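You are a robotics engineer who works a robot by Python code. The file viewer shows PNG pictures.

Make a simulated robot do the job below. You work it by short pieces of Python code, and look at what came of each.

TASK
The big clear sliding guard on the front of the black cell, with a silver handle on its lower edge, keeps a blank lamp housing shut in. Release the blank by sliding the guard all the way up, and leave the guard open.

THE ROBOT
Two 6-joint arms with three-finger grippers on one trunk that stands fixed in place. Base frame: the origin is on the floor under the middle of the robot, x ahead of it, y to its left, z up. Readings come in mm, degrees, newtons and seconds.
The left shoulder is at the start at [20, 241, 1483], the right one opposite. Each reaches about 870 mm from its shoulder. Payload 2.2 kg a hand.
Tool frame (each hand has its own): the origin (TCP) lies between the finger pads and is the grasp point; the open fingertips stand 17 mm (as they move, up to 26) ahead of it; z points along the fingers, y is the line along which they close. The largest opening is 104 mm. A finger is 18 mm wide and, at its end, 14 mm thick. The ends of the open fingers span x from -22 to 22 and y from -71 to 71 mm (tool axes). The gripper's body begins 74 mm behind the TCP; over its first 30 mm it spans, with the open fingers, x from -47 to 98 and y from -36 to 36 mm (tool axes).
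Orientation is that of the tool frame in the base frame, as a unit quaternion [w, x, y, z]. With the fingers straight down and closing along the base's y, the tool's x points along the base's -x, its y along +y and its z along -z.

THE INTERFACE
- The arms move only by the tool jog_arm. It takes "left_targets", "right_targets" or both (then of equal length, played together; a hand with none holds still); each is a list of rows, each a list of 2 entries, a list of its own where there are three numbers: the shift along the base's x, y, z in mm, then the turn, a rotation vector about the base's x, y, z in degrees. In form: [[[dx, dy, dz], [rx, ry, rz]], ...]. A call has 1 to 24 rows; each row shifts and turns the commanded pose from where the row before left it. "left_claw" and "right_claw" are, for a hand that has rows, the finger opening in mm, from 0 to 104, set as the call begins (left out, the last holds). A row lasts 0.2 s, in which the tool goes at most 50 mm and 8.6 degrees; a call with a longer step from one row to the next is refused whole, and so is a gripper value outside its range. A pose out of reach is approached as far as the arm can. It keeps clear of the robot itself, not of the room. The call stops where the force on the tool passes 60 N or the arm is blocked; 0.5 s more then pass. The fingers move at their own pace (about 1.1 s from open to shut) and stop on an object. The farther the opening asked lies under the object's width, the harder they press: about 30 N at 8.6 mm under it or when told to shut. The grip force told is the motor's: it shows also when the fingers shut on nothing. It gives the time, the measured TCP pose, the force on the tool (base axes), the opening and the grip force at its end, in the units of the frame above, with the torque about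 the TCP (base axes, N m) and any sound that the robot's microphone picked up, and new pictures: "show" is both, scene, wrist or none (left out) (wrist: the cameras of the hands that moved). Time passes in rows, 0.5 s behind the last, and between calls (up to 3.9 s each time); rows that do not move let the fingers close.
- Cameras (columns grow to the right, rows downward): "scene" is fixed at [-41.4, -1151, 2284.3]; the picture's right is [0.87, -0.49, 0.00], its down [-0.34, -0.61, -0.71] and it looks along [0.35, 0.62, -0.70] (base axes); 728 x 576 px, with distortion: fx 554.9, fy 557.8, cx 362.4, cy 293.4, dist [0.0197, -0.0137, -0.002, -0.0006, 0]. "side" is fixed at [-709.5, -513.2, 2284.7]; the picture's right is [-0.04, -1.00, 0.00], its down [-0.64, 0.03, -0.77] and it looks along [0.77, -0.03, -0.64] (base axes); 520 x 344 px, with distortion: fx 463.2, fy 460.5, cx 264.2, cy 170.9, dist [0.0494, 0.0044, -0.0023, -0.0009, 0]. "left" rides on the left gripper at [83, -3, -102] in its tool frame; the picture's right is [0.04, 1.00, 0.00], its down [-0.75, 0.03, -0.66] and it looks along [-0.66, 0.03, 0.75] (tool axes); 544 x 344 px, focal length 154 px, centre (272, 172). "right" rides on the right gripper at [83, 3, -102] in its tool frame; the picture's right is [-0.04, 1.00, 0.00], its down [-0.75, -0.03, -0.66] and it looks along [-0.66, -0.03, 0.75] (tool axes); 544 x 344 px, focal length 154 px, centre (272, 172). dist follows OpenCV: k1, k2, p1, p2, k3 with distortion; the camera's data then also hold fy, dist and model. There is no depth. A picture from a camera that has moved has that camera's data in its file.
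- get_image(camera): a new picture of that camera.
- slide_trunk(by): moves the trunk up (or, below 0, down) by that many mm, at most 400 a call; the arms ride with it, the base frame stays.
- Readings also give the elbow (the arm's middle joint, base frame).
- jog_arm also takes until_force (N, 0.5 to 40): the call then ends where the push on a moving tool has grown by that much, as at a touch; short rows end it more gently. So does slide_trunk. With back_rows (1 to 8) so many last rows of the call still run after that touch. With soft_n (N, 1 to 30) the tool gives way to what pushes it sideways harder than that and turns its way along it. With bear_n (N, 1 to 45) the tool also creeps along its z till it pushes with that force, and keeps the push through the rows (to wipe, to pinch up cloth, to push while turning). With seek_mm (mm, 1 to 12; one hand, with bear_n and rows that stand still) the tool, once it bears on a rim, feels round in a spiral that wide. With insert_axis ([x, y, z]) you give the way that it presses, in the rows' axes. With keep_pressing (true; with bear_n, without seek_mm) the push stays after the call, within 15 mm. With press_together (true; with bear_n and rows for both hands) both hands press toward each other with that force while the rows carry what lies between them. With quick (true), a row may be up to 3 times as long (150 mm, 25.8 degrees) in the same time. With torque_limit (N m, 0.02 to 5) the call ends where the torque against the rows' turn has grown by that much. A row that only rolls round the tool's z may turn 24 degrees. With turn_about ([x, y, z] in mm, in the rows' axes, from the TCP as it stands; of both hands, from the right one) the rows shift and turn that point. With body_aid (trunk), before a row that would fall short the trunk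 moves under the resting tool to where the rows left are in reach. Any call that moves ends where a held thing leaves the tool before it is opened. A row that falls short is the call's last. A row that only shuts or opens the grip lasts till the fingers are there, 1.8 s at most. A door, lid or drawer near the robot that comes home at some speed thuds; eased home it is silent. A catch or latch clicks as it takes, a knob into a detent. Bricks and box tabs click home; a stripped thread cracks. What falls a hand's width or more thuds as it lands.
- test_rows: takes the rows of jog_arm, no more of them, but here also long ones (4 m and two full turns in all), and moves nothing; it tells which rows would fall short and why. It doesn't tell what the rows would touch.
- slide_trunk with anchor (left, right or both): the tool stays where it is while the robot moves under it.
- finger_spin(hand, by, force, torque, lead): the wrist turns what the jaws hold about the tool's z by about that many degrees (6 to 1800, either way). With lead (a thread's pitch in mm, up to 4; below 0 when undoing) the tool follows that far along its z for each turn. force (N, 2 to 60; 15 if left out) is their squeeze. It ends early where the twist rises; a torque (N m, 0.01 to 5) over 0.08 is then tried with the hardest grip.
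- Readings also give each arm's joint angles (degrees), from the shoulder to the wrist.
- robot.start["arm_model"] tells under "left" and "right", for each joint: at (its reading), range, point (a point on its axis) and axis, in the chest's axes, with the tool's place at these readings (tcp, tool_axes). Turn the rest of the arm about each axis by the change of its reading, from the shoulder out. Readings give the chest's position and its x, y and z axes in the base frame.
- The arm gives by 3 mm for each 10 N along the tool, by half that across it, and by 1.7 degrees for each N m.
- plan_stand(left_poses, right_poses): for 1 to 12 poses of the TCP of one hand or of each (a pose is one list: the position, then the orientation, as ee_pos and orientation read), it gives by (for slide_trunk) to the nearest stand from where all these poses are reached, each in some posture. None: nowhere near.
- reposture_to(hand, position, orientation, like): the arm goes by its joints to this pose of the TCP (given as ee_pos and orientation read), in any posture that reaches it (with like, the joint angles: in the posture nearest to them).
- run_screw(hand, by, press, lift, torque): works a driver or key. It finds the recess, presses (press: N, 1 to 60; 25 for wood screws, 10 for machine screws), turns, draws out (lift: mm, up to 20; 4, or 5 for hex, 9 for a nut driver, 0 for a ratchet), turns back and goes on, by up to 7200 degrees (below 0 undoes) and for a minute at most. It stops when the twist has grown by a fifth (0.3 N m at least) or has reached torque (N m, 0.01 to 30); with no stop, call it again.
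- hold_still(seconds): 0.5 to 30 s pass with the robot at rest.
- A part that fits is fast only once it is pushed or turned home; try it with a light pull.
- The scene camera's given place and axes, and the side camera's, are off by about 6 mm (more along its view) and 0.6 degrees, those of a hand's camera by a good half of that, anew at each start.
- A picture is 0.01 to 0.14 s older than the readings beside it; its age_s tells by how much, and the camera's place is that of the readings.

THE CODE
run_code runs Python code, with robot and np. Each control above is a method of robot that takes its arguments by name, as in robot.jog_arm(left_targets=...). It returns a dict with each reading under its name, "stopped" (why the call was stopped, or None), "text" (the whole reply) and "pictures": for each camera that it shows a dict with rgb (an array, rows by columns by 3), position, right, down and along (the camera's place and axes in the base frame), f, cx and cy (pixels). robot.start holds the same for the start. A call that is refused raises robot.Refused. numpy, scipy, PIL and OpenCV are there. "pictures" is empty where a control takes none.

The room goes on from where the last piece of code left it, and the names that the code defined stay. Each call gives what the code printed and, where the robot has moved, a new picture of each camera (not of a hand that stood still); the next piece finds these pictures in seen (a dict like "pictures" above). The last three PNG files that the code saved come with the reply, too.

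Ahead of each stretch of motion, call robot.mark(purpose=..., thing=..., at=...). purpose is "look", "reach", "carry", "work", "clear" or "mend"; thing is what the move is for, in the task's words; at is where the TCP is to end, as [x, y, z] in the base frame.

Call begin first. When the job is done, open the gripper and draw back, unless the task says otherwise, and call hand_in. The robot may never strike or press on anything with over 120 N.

Request:
begin()

```text
The code runs in /workdir/runs/start0.
time_s: 0.0
left_ee_pos: [433.3, 666.8, 1535.2]
left_orientation: [-0.001, 0.0, 1.0, 0.001]
left_ft_force: [0.0, 0.4, -0.4]
left_ft_torque: [-0.02, 0.01, 0.0]
left_width: 104.1
left_grip_force: 0.0
left_joint angles: [-35.7, 136.9, 0.0, 33.7, -34.2, 99.7, 144.8]
left_elbow: [191.8, 472.5, 1669.0]
right_ee_pos: [275.3, -410.4, 1535.2]
right_orientation: [0.0, 0.0, 1.0, 0.0]
right_ft_force: [0.5, -0.6, -0.1]
right_ft_torque: [-0.01, -0.01, -0.04]
right_width: 103.8
right_grip_force: 0.0
right_joint angles: [20.1, 133.6, 0.0, 115.6, 137.1, -91.7, 18.3]
right_elbow: [-32.8, -490.3, 1716.3]
trunk travel left (down, up): [-675.0, 67.0]
chest position: [0.7, 1.1, 1482.3]
chest axes: [[1.0, -0.0002, -0.0013], [0.0002, 1.0, -0.0001], [0.0013, 0.0001, 1.0]]
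at 0 s; pictures: scene, right, left, side
```

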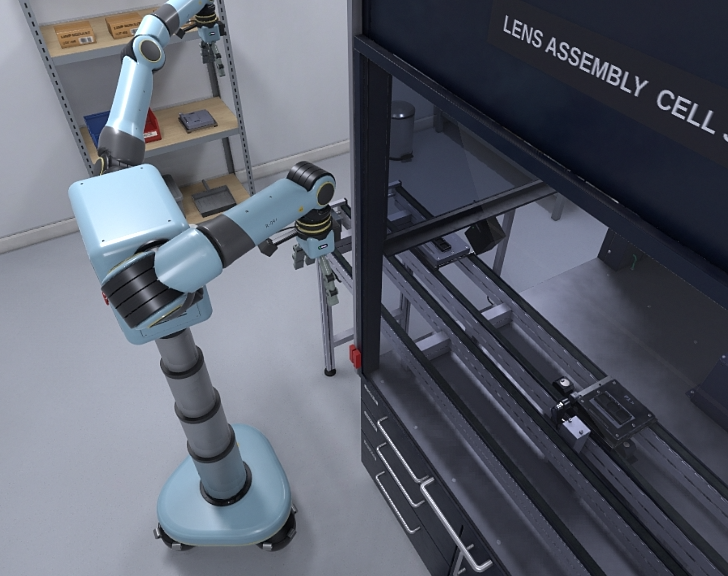

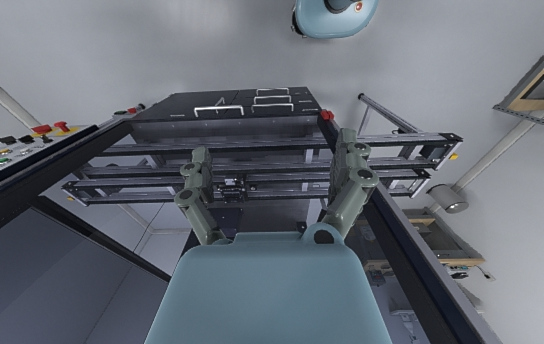

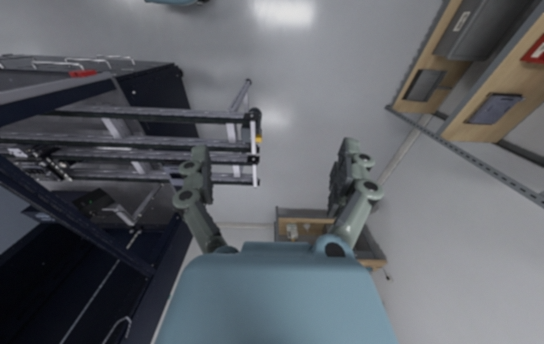

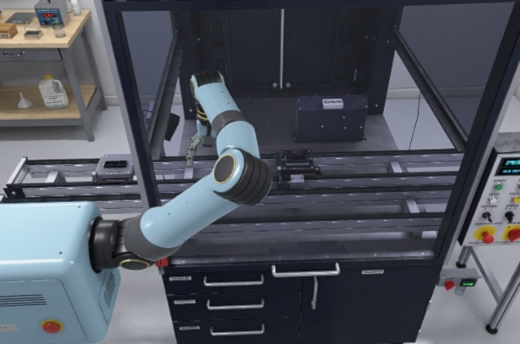

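```python
from PIL import Image
import json
st=robot.start
print(st.keys())
P=st['pictures']
for k,v in P.items():
    print(k,{a:(b if a!='rgb' else b.shape) for a,b in v.items()})
    im=Image.fromarray(v['rgb']); im.save(f'/workdir/s_{k}.png')
def up(img,box,s,name,gamma=1.0):
    a=np.asarray(img).astype(float)/255
    a=(a**gamma*255).astype(np.uint8)
    im=Image.fromarray(a).crop(box); im=im.resize((int(im.width*s),int(im.height*s)),Image.BICUBIC); im.save(name)
up(P['scene']['rgb'],(0,0,728,576),2,'a.png',0.7)
up(P['side']['rgb'],(0,0,520,344),3,'b.png',0.7)
up(P['right']['rgb'],(0,0,544,344),3,'c.png',0.7)
print(st['arm_model'])
```

```text
dict_keys(['stopped', 'text', 'time_s', 'left_ee_pos', 'left_orientation', 'left_ft_force', 'left_ft_torque', 'left_width', 'left_grip_force', 'left_joint angles', 'left_elbow', 'right_ee_pos', 'right_orientation', 'right_ft_force', 'right_ft_torque', 'right_width', 'right_grip_force', 'right_joint angles', 'right_elbow', 'trunk travel left (down, up)', 'chest position', 'chest axes', 'pictures', 'arm_model'])
scene {'position': array([  -41.4, -1151. ,  2284.3]), 'right': array([ 0.8724, -0.4888,  0.    ]), 'down': array([-0.3422, -0.6107, -0.7141]), 'along': array([ 0.3491,  0.623 , -0.7   ]), 'f': 554.9, 'cx': 362.4, 'cy': 293.4, 'fy': 557.8, 'dist': array([ 0.0197, -0.0137, -0.002 , -0.0006,  0.    ]), 'model': 'radial', 'age_s': 0.119, 'rgb': (576, 728, 3)}
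right {'position': array([ 190. , -406. , 1636.6]), 'right': array([ 3.800e-02,  9.993e-01, -4.000e-04]), 'down': array([ 0.7537, -0.0285,  0.6565]), 'along': array([ 0.6561, -0.0252, -0.7543]), 'f': 153.6, 'cx': 272.0, 'cy': 172.0, 'age_s': 0.047, 'rgb': (344, 544, 3)}
left {'position': array([ 349.9,  662.5, 1637.2]), 'right': array([-3.830e-02,  9.993e-01,  1.000e-04]), 'down': array([0.7549, 0.0288, 0.6552]), 'along': array([ 0.6547,  0.0252, -0.7555]), 'f': 153.6, 'cx': 272.0, 'cy': 172.0, 'age_s': 0.027, 'rgb': (344, 544, 3)}
side {'position': array([-709.5, -513.2, 2284.7]), 'right': array([-0.0419, -0.9991,  0.    ]), 'down': array([-0.6364,  0.0267, -0.7709]), 'along': array([ 0.7702, -0.0323, -0.6369]), 'f': 463.2, 'cx': 264.2, 'cy': 170.9, 'fy': 460.5, 'dist': array([ 0.0494,  0.0044, -0.0023, -0.0009,  0.    ]), 'model': 'radial', 'age_s': 0.072, 'rgb': (344, 520, 3)}
{'left': {'at': [-35.74, 136.94, 0.0, 33.71, -34.18, 99.68, 144.81], 'range': [[-66.0, 170.0], [-23.0, 147.0], [0.0, 0.0], [2.0, 144.0], [-164.0, 164.0], [-115.0, 115.0], [-172.0, 172.0]], 'point': [[19.6, 170.1, 0.3], [19.6, 241.1, 0.3], [63.6, 311.4, 61.3], [190.8, 475.4, 186.1], [259.1, 544.5, 228.1], [432.6, 666.8, 264.5], [432.7, 666.8, 209.5]], 'axis': [[0.0, -1.0, -0.0001], [0.8118, 0.0, -0.584], [0.0, 0.0, 0.0], [-0.3987, 0.7307, -0.5542], [-0.8055, -0.5679, -0.1694], [-0.5762, 0.8173, -0.0006], [-0.0014, -0.0002, 1.0]], 'slides': [False, False, False, False, False, False, False], 'tcp': [432.9, 666.9, 52.4], 'tool_axes': [[-1.0, 0.0001, -0.0014], [0.0001, 1.0, 0.0002], [0.0014, 0.0002, -1.0]]}, 'right': {'at': [20.13, 133.56, 0.0, 115.63, 137.06, -91.68, 18.27], 'range': [[-66.0, 170.0], [-23.0, 147.0], [0.0, 0.0], [2.0, 144.0], [-164.0, 164.0], [-115.0, 115.0], [-172.0, 172.0]], 'point':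 [[19.6, -170.3, 0.2], [19.6, -241.3, 0.2], [-4.8, -315.9, 66.8], [-33.3, -490.0, 232.7], [68.8, -478.1, 258.1], [273.2, -410.6, 264.7], [273.3, -410.6, 209.7]], 'axis': [[0.0, -1.0, -0.0001], [-0.9388, 0.0, -0.3444], [0.0, 0.0, 0.0], [-0.2496, 0.6891, 0.6803], [0.9491, 0.3135, 0.0307], [0.3136, -0.9496, 0.0009], [0.0015, -0.0004, -1.0]], 'slides': [False, False, False, False, False, False, False], 'tcp': [273.6, -410.7, 52.6], 'tool_axes': [[-1.0, 0.0, -0.0015], [0.0, 1.0, -0.0004], [0.0015, -0.0004, -1.0]]}}
at 0 s; pictures: a.png, b.png, c.png
```

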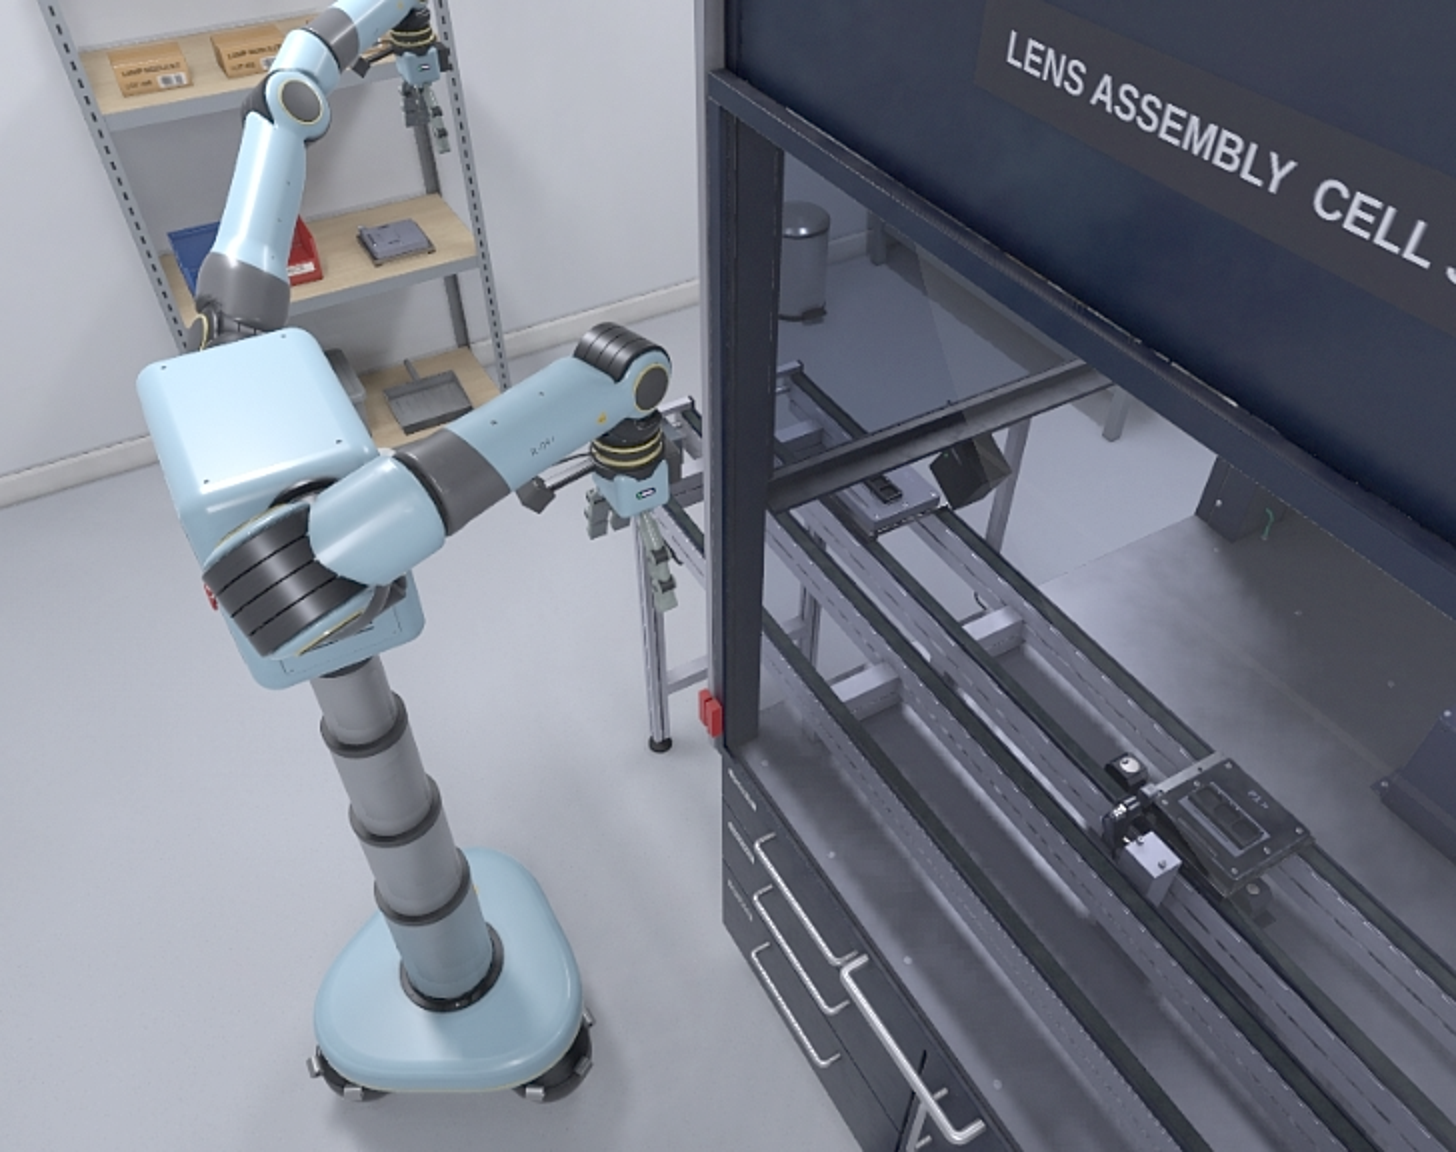

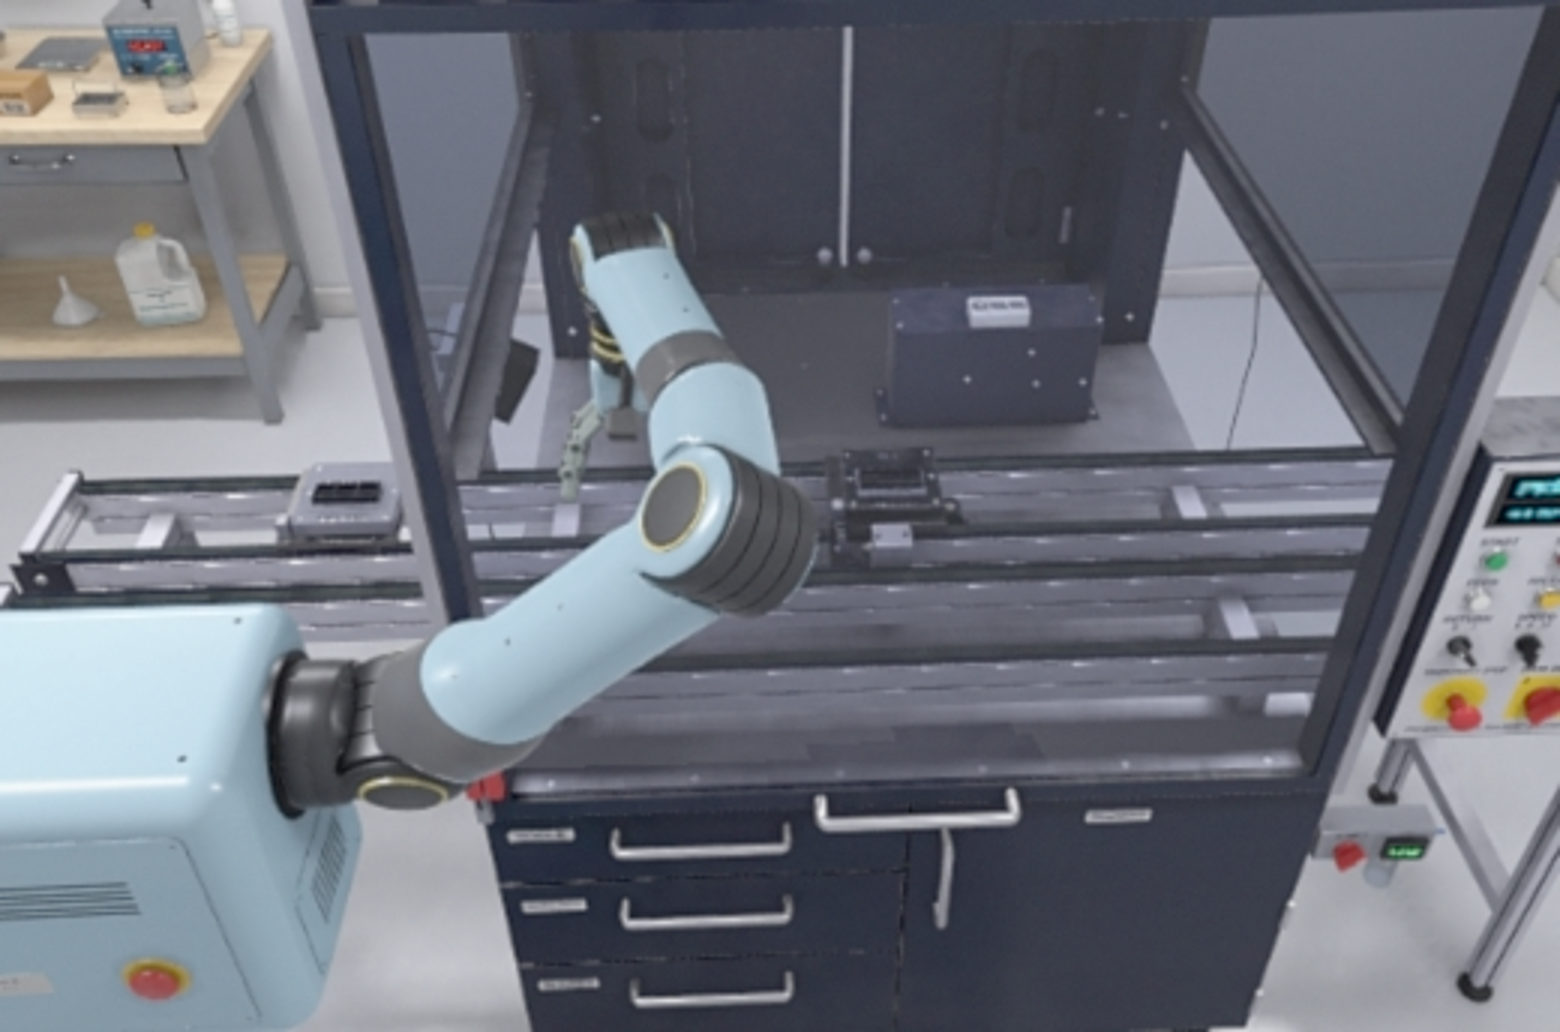

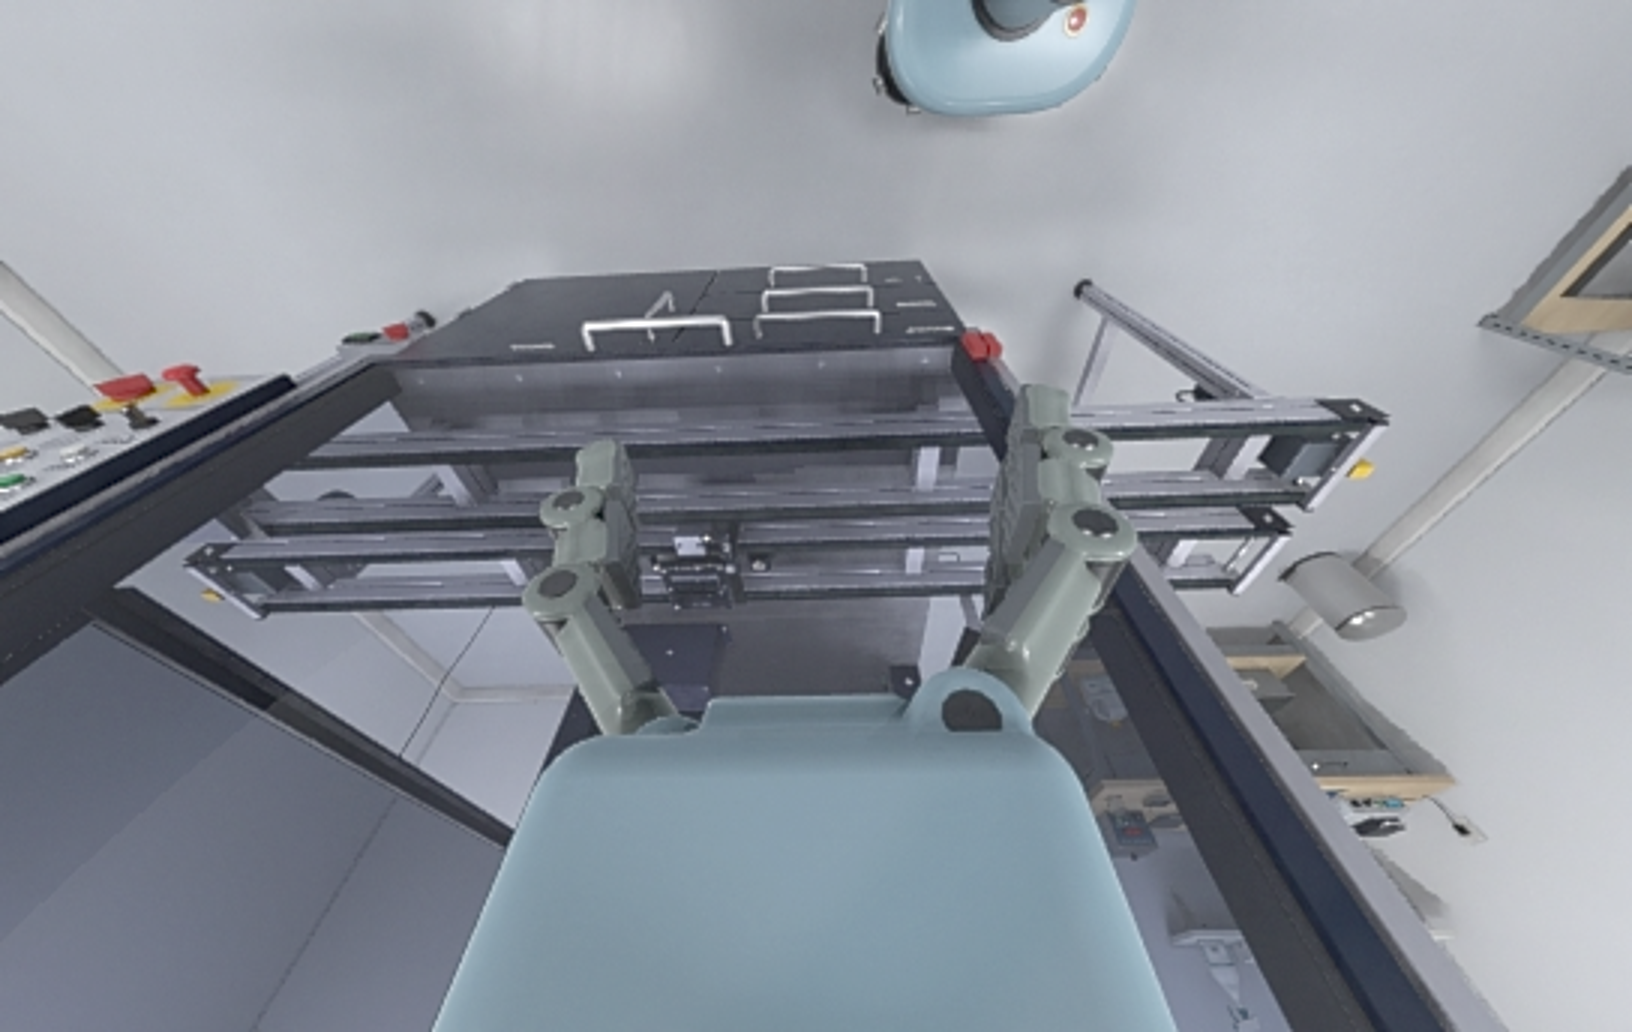

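```python
import cv2
def ray(c,u,v):
    K=np.array([[c['f'],0,c['cx']],[0,c.get('fy',c['f']),c['cy']],[0,0,1.]])
    d=np.array(c.get('dist',np.zeros(5)),float)
    x,y=cv2.undistortPoints(np.array([[[u,v]]],float),K,d)[0,0]
    r=np.array(c['along'])+x*np.array(c['right'])+y*np.array(c['down'])
    return np.array(c['position'],float),r/np.linalg.norm(r)
def proj(c,p):
    q=np.array(p,float)-np.array(c['position'])
    q=np.array([q@c['right'],q@c['down'],q@c['along']])
    K=np.array([[c['f'],0,c['cx']],[0,c.get('fy',c['f']),c['cy']],[0,0,1.]])
    d=np.array(c.get('dist',np.zeros(5)),float)
    return cv2.projectPoints(q.reshape(1,3),np.zeros(3),np.zeros(3),K,d)[0][0,0]
def tri(obs):
    A=np.zeros((3,3));b=np.zeros(3);R=[]
    for c,u,v in obs:
        o,r=ray(c,u,v);M=np.eye(3)-np.outer(r,r);A+=M;b+=M@o;R.append((o,r))
    p=np.linalg.solve(A,b)
    return p.round(1),[round(float(np.linalg.norm(np.cross(p-o,r))),1) for o,r in R]
from PIL import ImageDraw
def crop(img,box,s,name,gamma=0.7,step=10):
    a=np.asarray(img).astype(float)/255
    a=(a**gamma*255).astype(np.uint8)
    im=Image.fromarray(a).crop(box); im=im.resize((int(im.width*s),int(im.height*s)),Image.BICUBIC)
    d=ImageDraw.Draw(im)
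    for x in range((box[0]//step+1)*step,box[2],step):
        X=(x-box[0]+.5)*s; d.line([X,0,X,8],fill='yellow'); d.text((X+2,8),str(x),fill='yellow')
    for y in range((box[1]//step+1)*step,box[3],step):
        Y=(y-box[1]+.5)*s; d.line([0,Y,8,Y],fill='yellow'); d.text((10,Y-4),str(y),fill='yellow')
    im.save(name)
crop(P['scene']['rgb'],(340,330,520,576),6,'a.png')
crop(P['side']['rgb'],(240,240,360,320),10,'b.png')
crop(P['right']['rgb'],(180,85,260,130),14,'c.png')
```

```text
at 0 s; pictures: a.png, b.png, c.png
```

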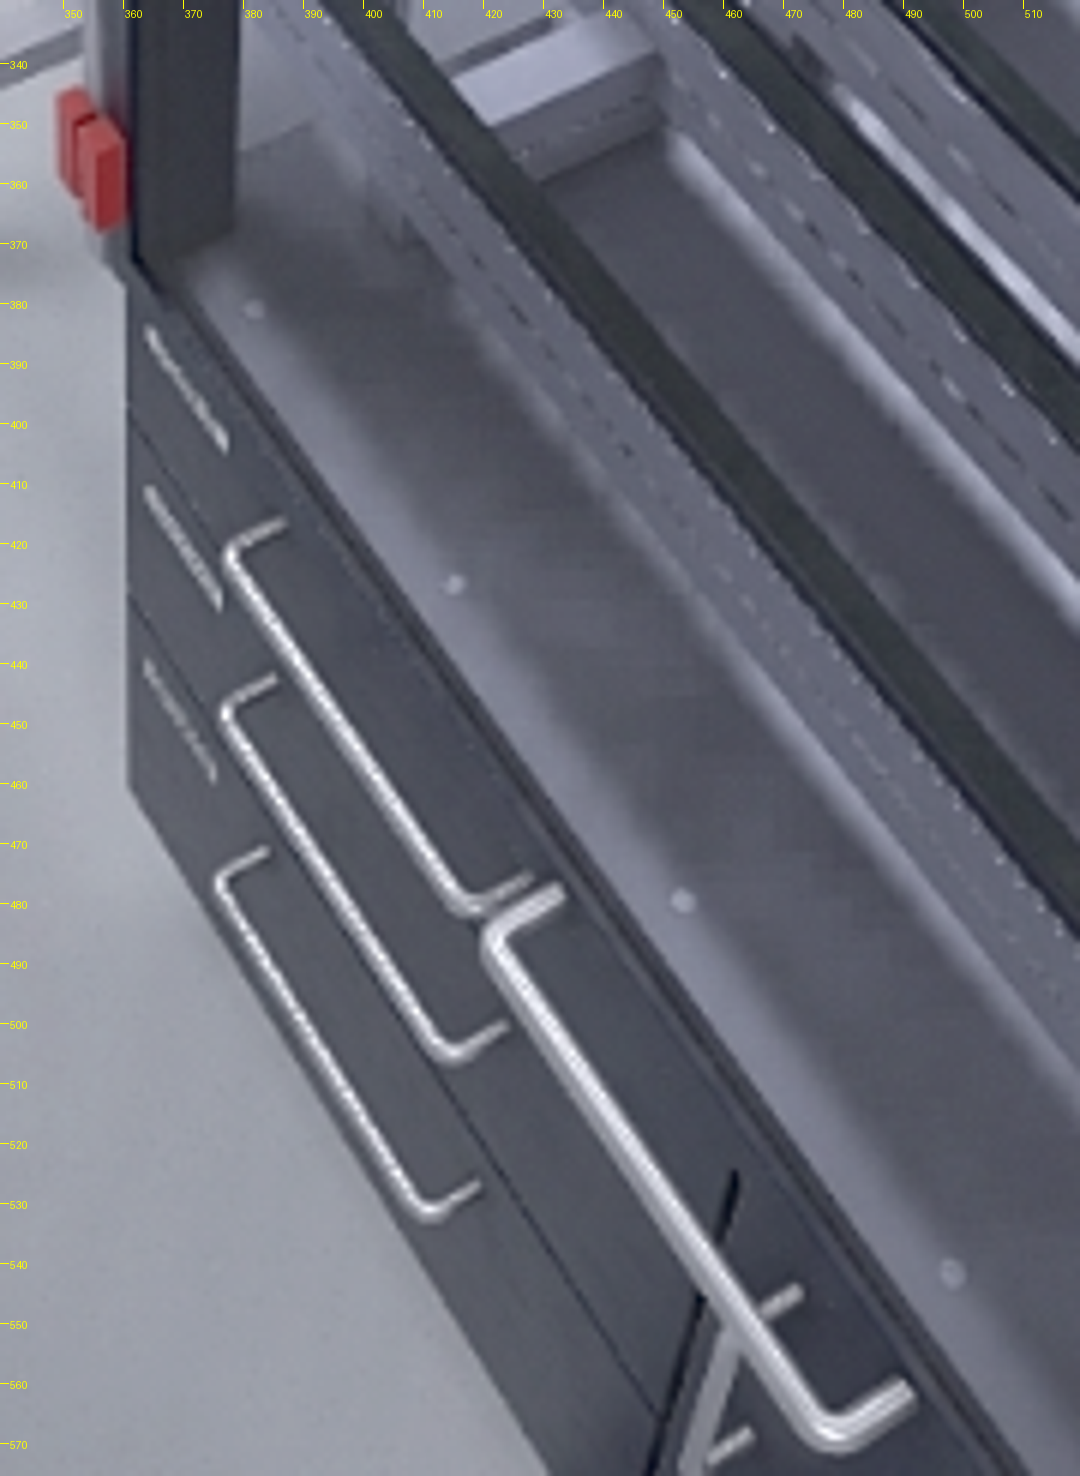

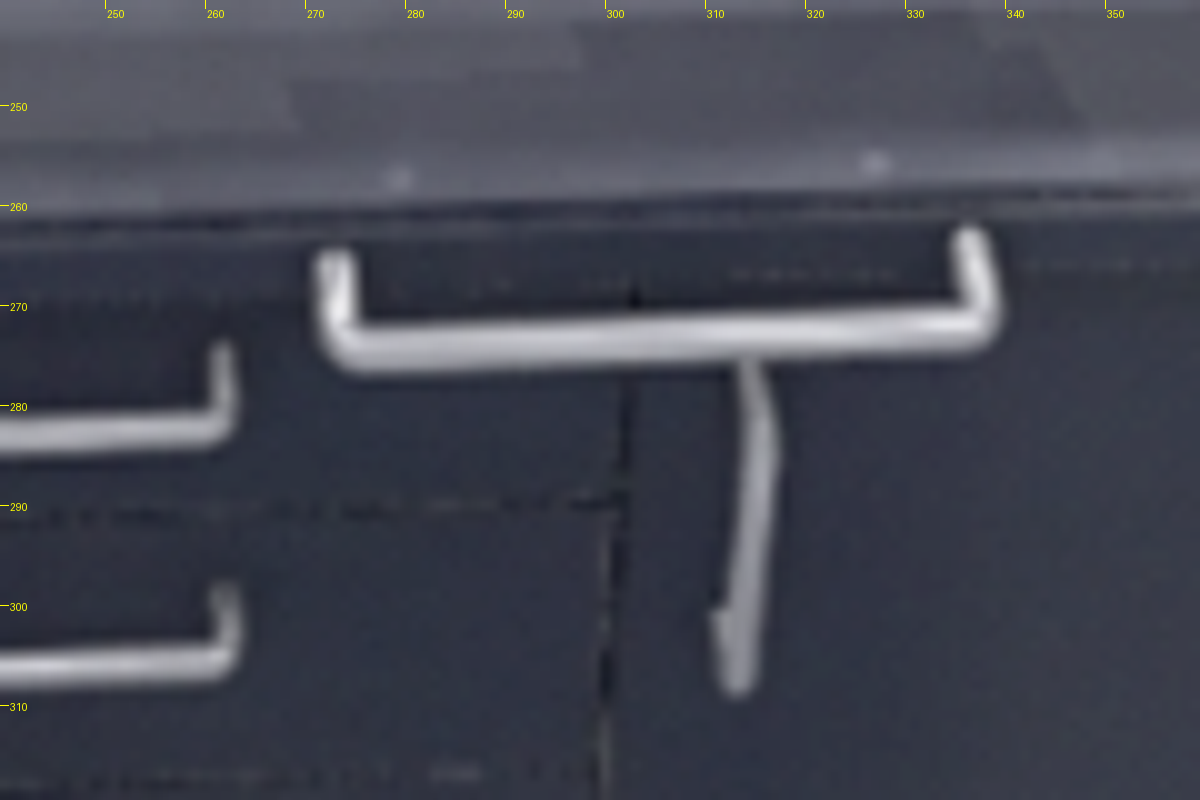

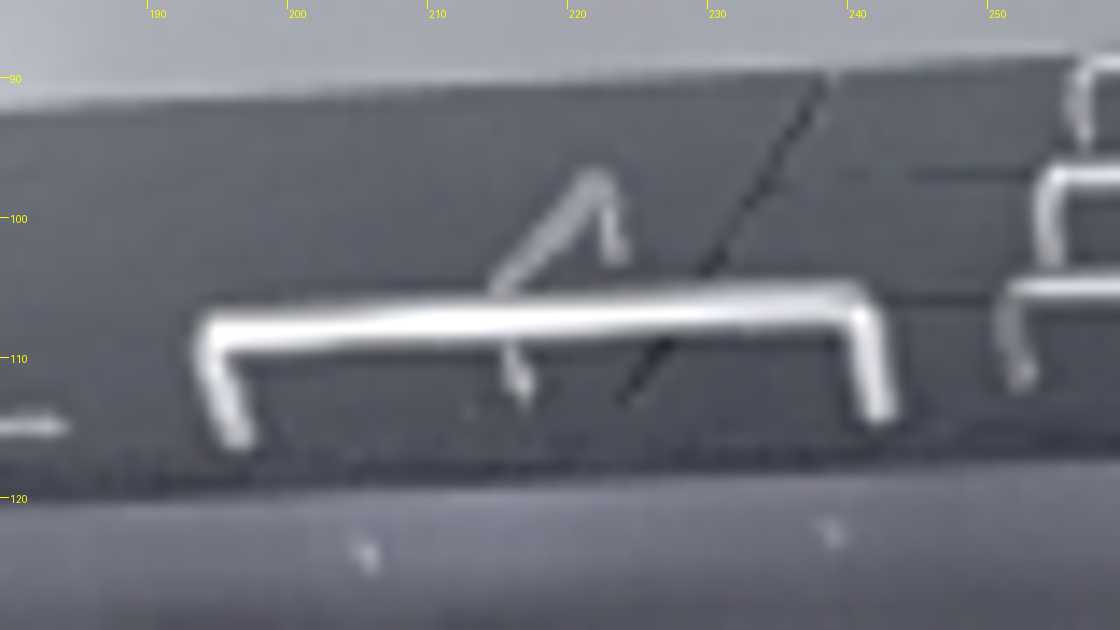

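```python
S,D,R_,L_=P['scene'],P['side'],P['right'],P['left']
pts={'cornerL':[(S,420.3,485.3),(D,273.4,274.6),(R_,241.0,105.9)],
'cornerR':[(S,477.8,570.3),(D,338.3,272),(R_,194,108.3)],
'footL':[(S,432.5,478),(D,272.8,265),(R_,242.3,114.2)],
'footR':[(S,491,561),(D,336.2,262.8),(R_,196.6,116.2)],
'screw1':[(S,453.2,479.5),(D,279.4,257.2),(R_,239,122.5)],
'screw2':[(S,498.2,541.6),(D,327,255.7),(R_,205.5,124)]}
for k,o in pts.items():
    print(k,tri(o),tri(o[:2]),tri([o[0],o[2]]),tri(o[1:]))
crop(P['scene']['rgb'],(330,0,728,330),3.5,'a.png',0.55,20)
crop(P['side']['rgb'],(80,0,520,300),3.5,'b.png',0.55,20)
crop(P['left']['rgb'],(0,0,300,344),4,'c.png',0.55,20)
```

```text
cornerL (array([ 459.1, -587. ,  784.9]), [12.9, 14.1, 5.2]) (array([ 457. , -590.4,  792. ]), [13.1, 13.1]) (array([ 460. , -581.1,  794. ]), [6.3, 6.3]) (array([ 467.3, -594.2,  757.6]), [6.4, 6.4])
cornerR (array([ 464.4, -848. ,  777.8]), [12.6, 14.6, 5.9]) (array([ 459.3, -850.6,  790.9]), [12.9, 12.9]) (array([ 465.6, -839.9,  783.9]), [5.9, 5.9]) (array([ 473.9, -862.2,  749.7]), [6.1, 6.1])
footL (array([ 501.3, -586.9,  790.6]), [11.4, 13.4, 5.8]) (array([ 497.7, -591.1,  799.9]), [11.8, 11.8]) (array([ 502.6, -580.8,  796. ]), [5.7, 5.7]) (array([ 511.3, -593.8,  763.5]), [6.9, 6.9])
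footR (array([ 506.6, -846.9,  782.7]), [12.0, 13.5, 6.1]) (array([ 501.9, -849.4,  795.3]), [12.0, 12.0]) (array([ 507.7, -839.4,  787.6]), [6.2, 6.2]) (array([ 516.4, -860.1,  756.4]), [6.0, 6.0])
screw1 (array([ 553.6, -616.5,  777.5]), [13.6, 15.1, 5.8]) (array([ 549.9, -620.4,  787. ]), [13.8, 13.8]) (array([ 554.6, -609.9,  785. ]), [6.9, 6.9]) (array([ 568. , -625.8,  743.2]), [6.7, 6.7])
screw2 (array([ 557.5, -816.4,  771.5]), [13.8, 15.3, 5.5]) (array([ 552. , -819. ,  783.9]), [14.0, 14.0]) (array([ 558.4, -808.4,  778.9]), [6.5, 6.5]) (array([ 572.6, -832.2,  736.9]), [5.3, 5.3])
at 0 s; pictures: a.png, b.png, c.png
```

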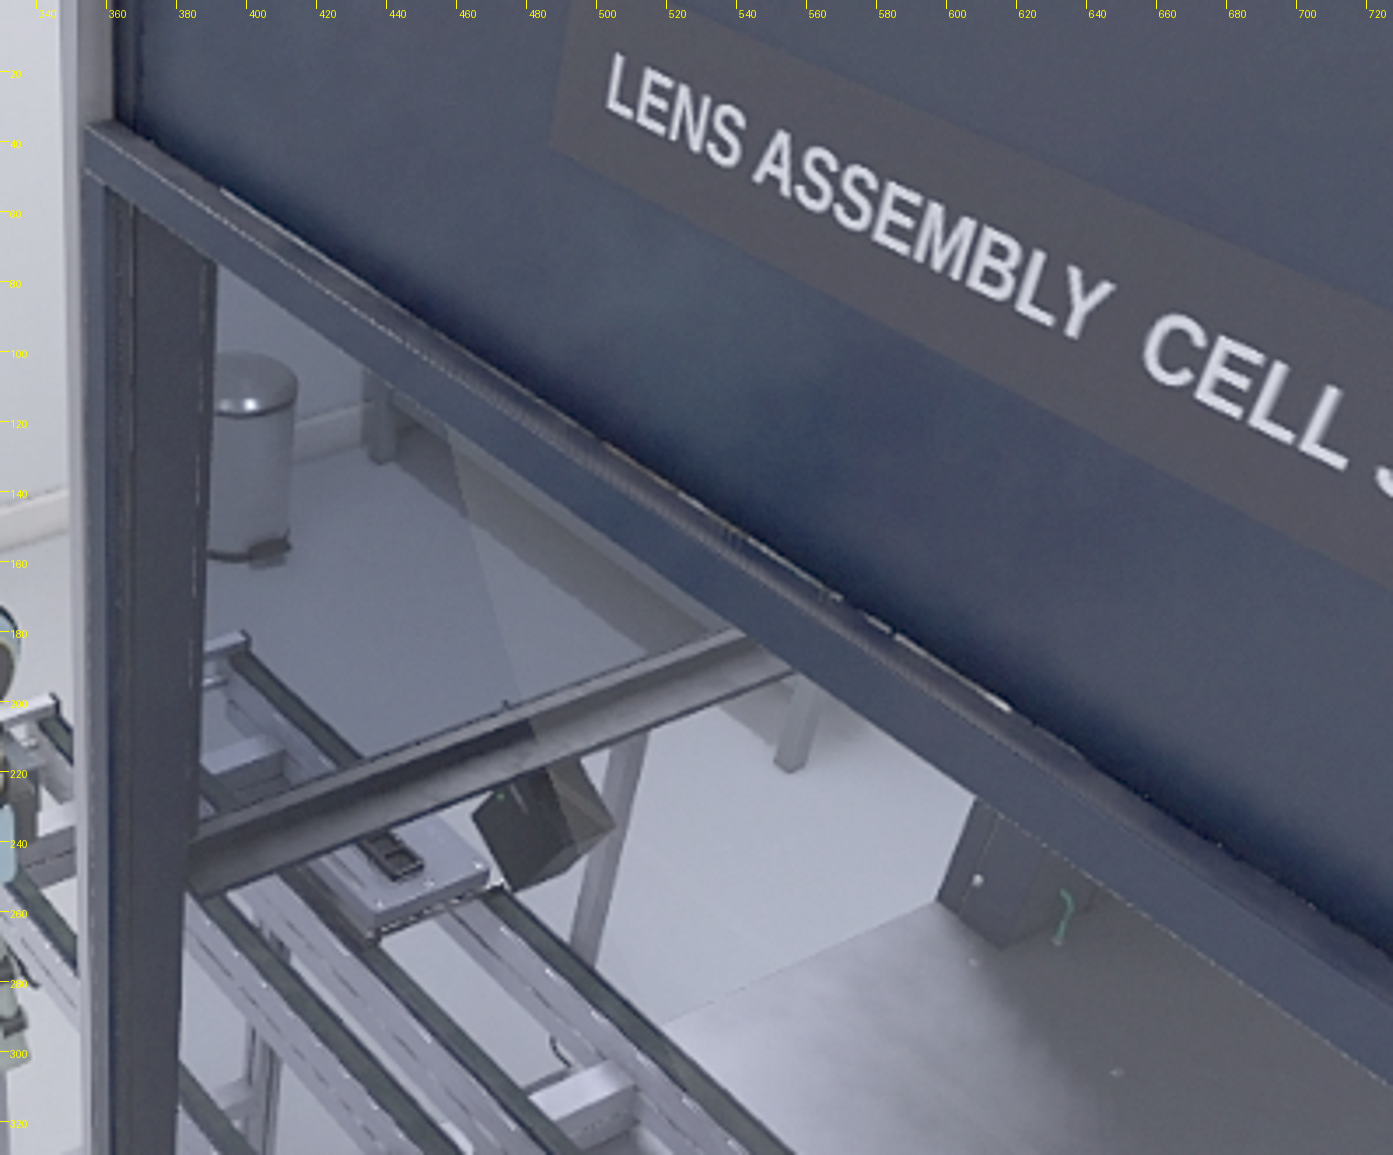

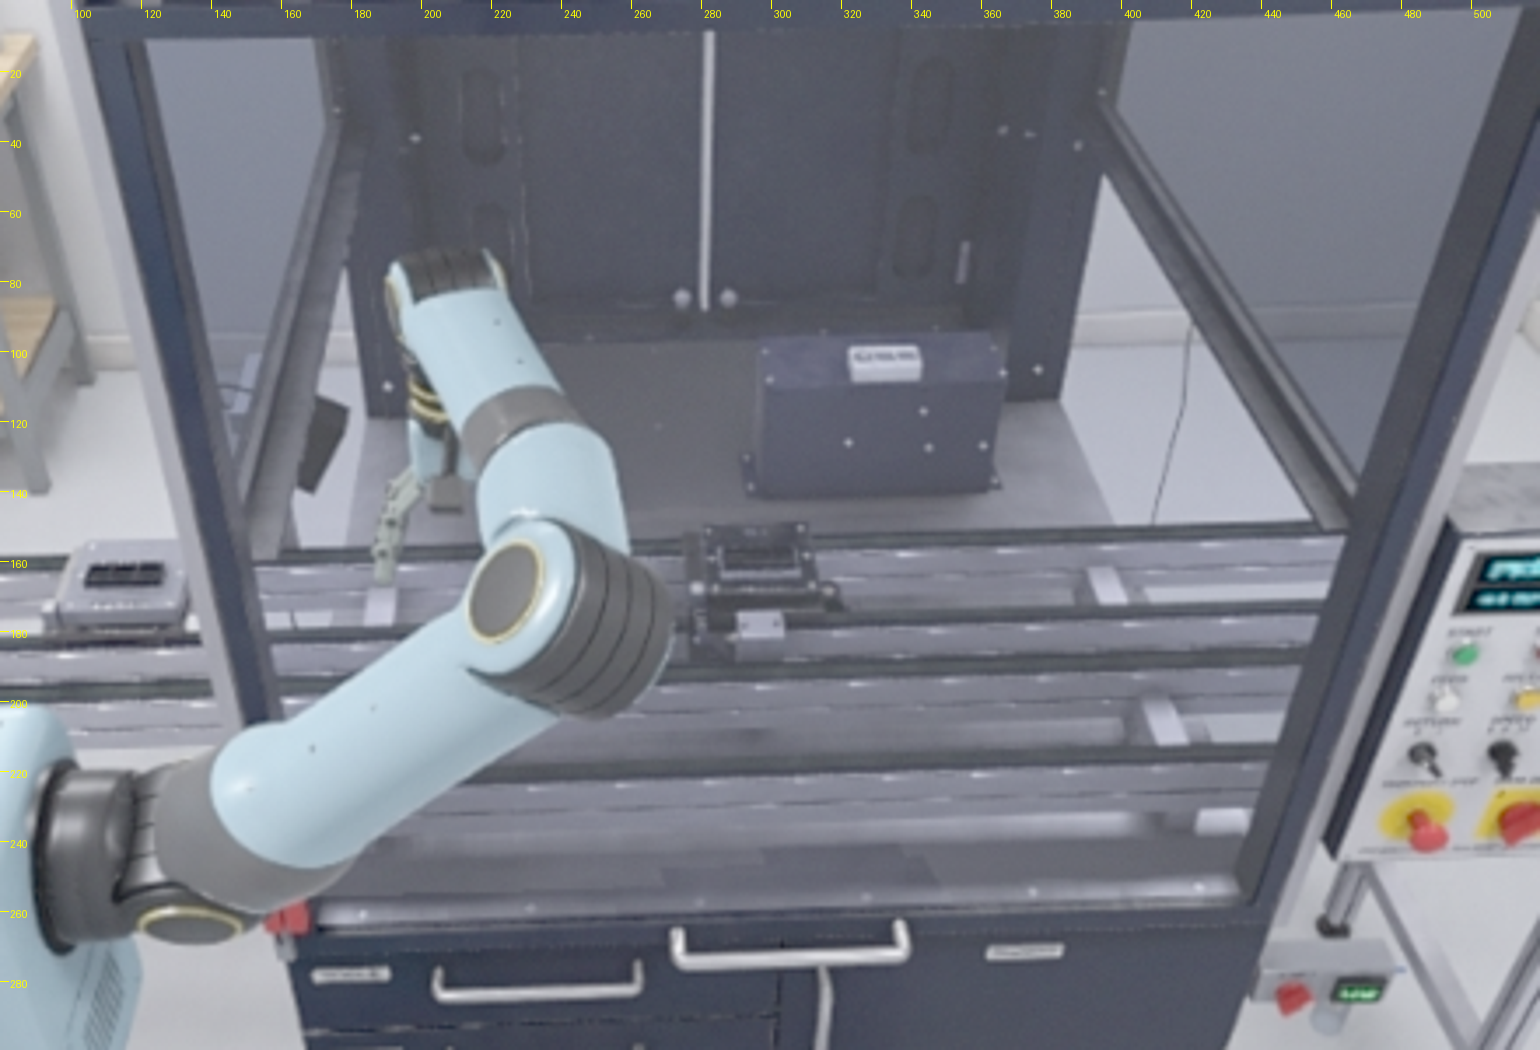

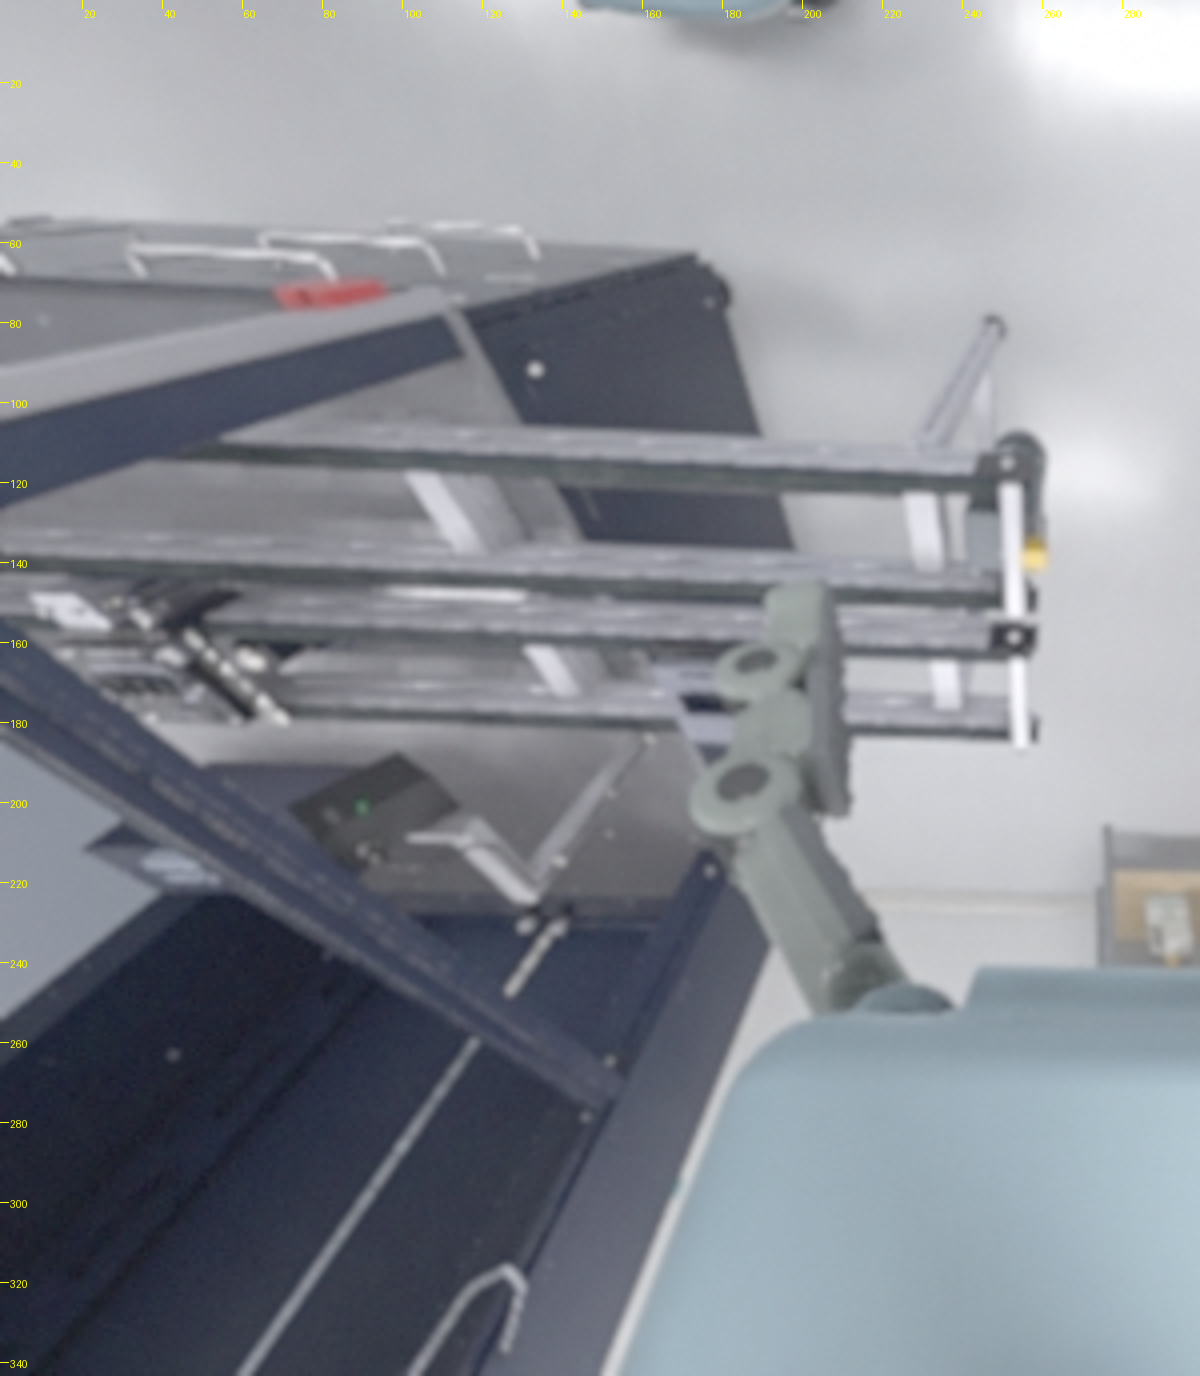

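```python
def onplane(c,u,v,ax,val):
    o,r=ray(c,u,v); t=(val-o[ax])/r[ax]; return (o+t*r).round(0)
print('guard top-left', onplane(S,354,36,0,500), onplane(S,354,48,0,500), onplane(D,104,10,0,500), onplane(D,510,2,0,500))
print('guard bottom', onplane(S,361,377,0,500), onplane(D,168,268,0,500), onplane(D,440,263,0,500))
print('header bottom?', onplane(S,391,74,0,560))
print('conveyor end', tri([(L_,251,115),(R_,452,136)]), tri([(L_,247,81),(R_,361,96),(S,330,372)]))
from scipy.spatial.transform import Rotation as Rot
from scipy.optimize import least_squares
AM=st['arm_model']
def fk(q,side='right',pts=False):
    m=AM[side]; R=np.eye(3); t=np.zeros(3); Pp=[]
    for i in range(7):
        a=np.array(m['axis'][i],float); p=np.array(m['point'][i],float)
        Pp.append(R@p+t)
        if np.linalg.norm(a)<.5: continue
        Ri=Rot.from_rotvec(a/np.linalg.norm(a)*np.radians(q[i]-m['at'][i])).as_matrix()
        t=t+R@(p-Ri@p); R=R@Ri
    T=R@np.array(m['tcp'])+t; A=R@np.array(m['tool_axes']).T
    return (T,A,Pp) if pts else (T,A)
rng=np.array(AM['right']['range']); idx=[0,1,3,4,5,6]
def ik(p,A,q0,chest):
    def f(x):
        q=np.zeros(7);q[idx]=x;T,B=fk(q)
        return np.r_[(T+chest-p),200*Rot.from_matrix(B@A.T).as_rotvec()]
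    s=least_squares(f,np.clip(np.array(q0)[idx],rng[idx,0]+.01,rng[idx,1]-.01),bounds=(rng[idx,0],rng[idx,1]))
    q=np.zeros(7);q[idx]=s.x
    return q,np.linalg.norm(s.fun)
OA=np.array([[0,1,0],[0,0,1],[1,0,0]],float).T  # columns x,y,z
OB=np.array([[0,-1,0],[0,0,-1],[1,0,0]],float).T
print(np.linalg.det(OA),np.linalg.det(OB))
rs=np.random.RandomState(0)
for name,O in (('A',OA),('B',OB)):
  for dz in (-380,-250,0,250,380):
    sols=[]
    for k in range(25):
        q0=rng[:,0]+rs.rand(7)*(rng[:,1]-rng[:,0])
        q,e=ik(np.array([460,-716,1100+dz]),O,q0,np.array([0,0,1100]))
        if e<1 and not any(np.abs(q-s).max()<2 for s in sols): sols.append(q)
    print(name,dz)
    for s in sols: print('   ',s.round(0), (fk(s,pts=True)[2][3]).round(0))
```

```text
guard top-left [ 500. -151. 1875.] [ 500. -151. 1852.] [ 500. -153. 1837.] [  500. -1209.  1838.]
guard bottom [ 500. -175.  806.] [ 500. -176.  787.] [  500. -1291.   762.]
header bottom? [ 560. -198. 1805.]
conveyor end (array([637.6, 569.3, 868.8]), [4.3, 4.3]) (array([653.8, 443.8,  24. ]), [2.5, 7.5, 9.9])
1.0 1.0
A -380
    [  7.  50.   0.  33.  -7.  52. 143.] [  77. -502. -217.]
A -250
    [ -24.   74.    0.   67. -139.  -37.  -52.] [   9. -572.  -97.]
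    [-24.  74.   0.  67.  41.  37. 128.] [   9. -572.  -97.]
A 0
A 250
    [  24.  106.    0.   67.  -41.   37. -128.] [   9. -572.   97.]
    [ 24. 106.   0.  67. 139. -37.  52.] [   9. -572.   97.]
    [ 71.  74.   0.  67.  83. -66.  66.] [ 117. -572.   -2.]
    [  71.   74.    0.   67.  -97.   66. -114.] [ 117. -572.   -2.]
A 380
    [ 125.   50.    0.   34. -141.   83. -130.] [ 185. -502.  153.]
    [125.  50.   0.  34.  39. -83.  50.] [ 185. -502.  153.]
    [  -7.  130.    0.   34.    7.   52. -143.] [  77. -502.  218.]
B -380
    [  7.  49.   0.  33.  -7.  52. -37.] [  78. -502. -217.]
B -250
    [ -24.   74.    0.   67. -139.  -37.  128.] [   9. -572.  -97.]
    [-24.  74.   0.  67.  41.  37. -52.] [   9. -572.  -97.]
B 0
B 250
    [  24.  106.    0.   67.  139.  -37. -128.] [   9. -572.   97.]
    [ 24. 106.   0.  67. -41.  37.  52.] [   9. -572.   97.]
    [  71.   74.    0.   67.   83.  -66. -114.] [ 117. -572.   -2.]
    [ 71.  74.   0.  67. -97.  66.  66.] [ 117. -572.   -2.]
B 380
    [ 125.   50.    0.   34. -141.   83.   50.] [ 185. -502.  153.]
    [ -7. 130.   0.  34.   7.  52.  36.] [  77. -502.  217.]
    [ 125.   50.    0.   34.   39.  -83. -130.] [ 185. -502.  153.]
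at 0 s; pictures: none, as the robot has not moved
```

```python
def Oyaw(O,yaw,pitch=0): return Rot.from_euler('z',yaw,degrees=True).as_matrix()@Rot.from_euler('y',pitch,degrees=True).as_matrix()@O
def allsol(p,O,chest,n=30):
    sols=[]
    for k in range(n):
        q0=rng[:,0]+rs.rand(7)*(rng[:,1]-rng[:,0])
        q,e=ik(np.array(p,float),O,q0,np.array(chest,float))
        if e<1 and not any(np.abs(q-s).max()<2 for s in sols): sols.append(q)
    return sols
for y,yaw in ((-716,25),(-750,20),(-770,15),(-780,18)):
    print('== y',y,'yaw',yaw)
    O=Oyaw(OB,yaw)
    for s in allsol([460,y,1000],O,[0,0,1000],24):
        out=[]
        for sg in (-1,1):
            q=s.copy();dz=0;mx=0;m6=abs(q[5])
            while True:
                q2,e=ik(np.array([460,y,1000+dz+sg*10.]),O,q,np.array([0,0,1000]))
                if e>.5 or q2[3]<15: break
                mx=max(mx,np.abs(q2-q).max());q=q2;dz+=sg*10;m6=min(m6,abs(q[5]))
            out.append((dz,q.round(0).tolist(),round(mx,1),round(m6)))
        print(s.round(0)); print('     ',out[0]);print('     ',out[1])
```

```text
== y -716 yaw 25
== y -750 yaw 20
[-0. 90.  0. 47.  0. 63. -0.]
      (-200, [30.0, 63.0, 0.0, 20.0, -35.0, 79.0, -12.0], np.float64(4.9), 63)
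      (200, [-29.0, 117.0, 0.0, 20.0, 35.0, 79.0, 12.0], np.float64(4.8), 63)
== y -770 yaw 15
== y -780 yaw 18
[ 41.  75.   0.  33. -46.  74.  12.]
      (-120, [40.0, 68.0, 0.0, 19.0, -44.0, 79.0, -4.0], np.float64(3.3), 73)
      (120, [93.0, 68.0, 0.0, 20.0, -94.0, 87.0, 21.0], np.float64(6.6), 74)
[  41.   75.    0.   33.  135.  -74. -168.]
      (-30, [36.0, 75.0, 0.0, 33.0, 140.0, -73.0, -172.0], np.float64(2.2), 73)
      (120, [93.0, 68.0, 0.0, 20.0, 86.0, -87.0, -159.0], np.float64(6.6), 74)
[-41. 105.   0.  33.  46.  74. -12.]
      (-70, [-66.0, 107.0, 0.0, 30.0, 69.0, 81.0, -21.0], np.float64(4.3), 74)
      (120, [-40.0, 112.0, 0.0, 20.0, 44.0, 79.0, 3.0], np.float64(3.2), 73)
[ -41.  105.    0.   33. -134.  -74.  168.]
      (-70, [-66.0, 107.0, 0.0, 30.0, -111.0, -81.0, 159.0], np.float64(4.3), 74)
      (30, [-36.0, 105.0, 0.0, 33.0, -140.0, -73.0, 172.0], np.float64(2.2), 73)
at 0 s; pictures: none, as the robot has not moved
```

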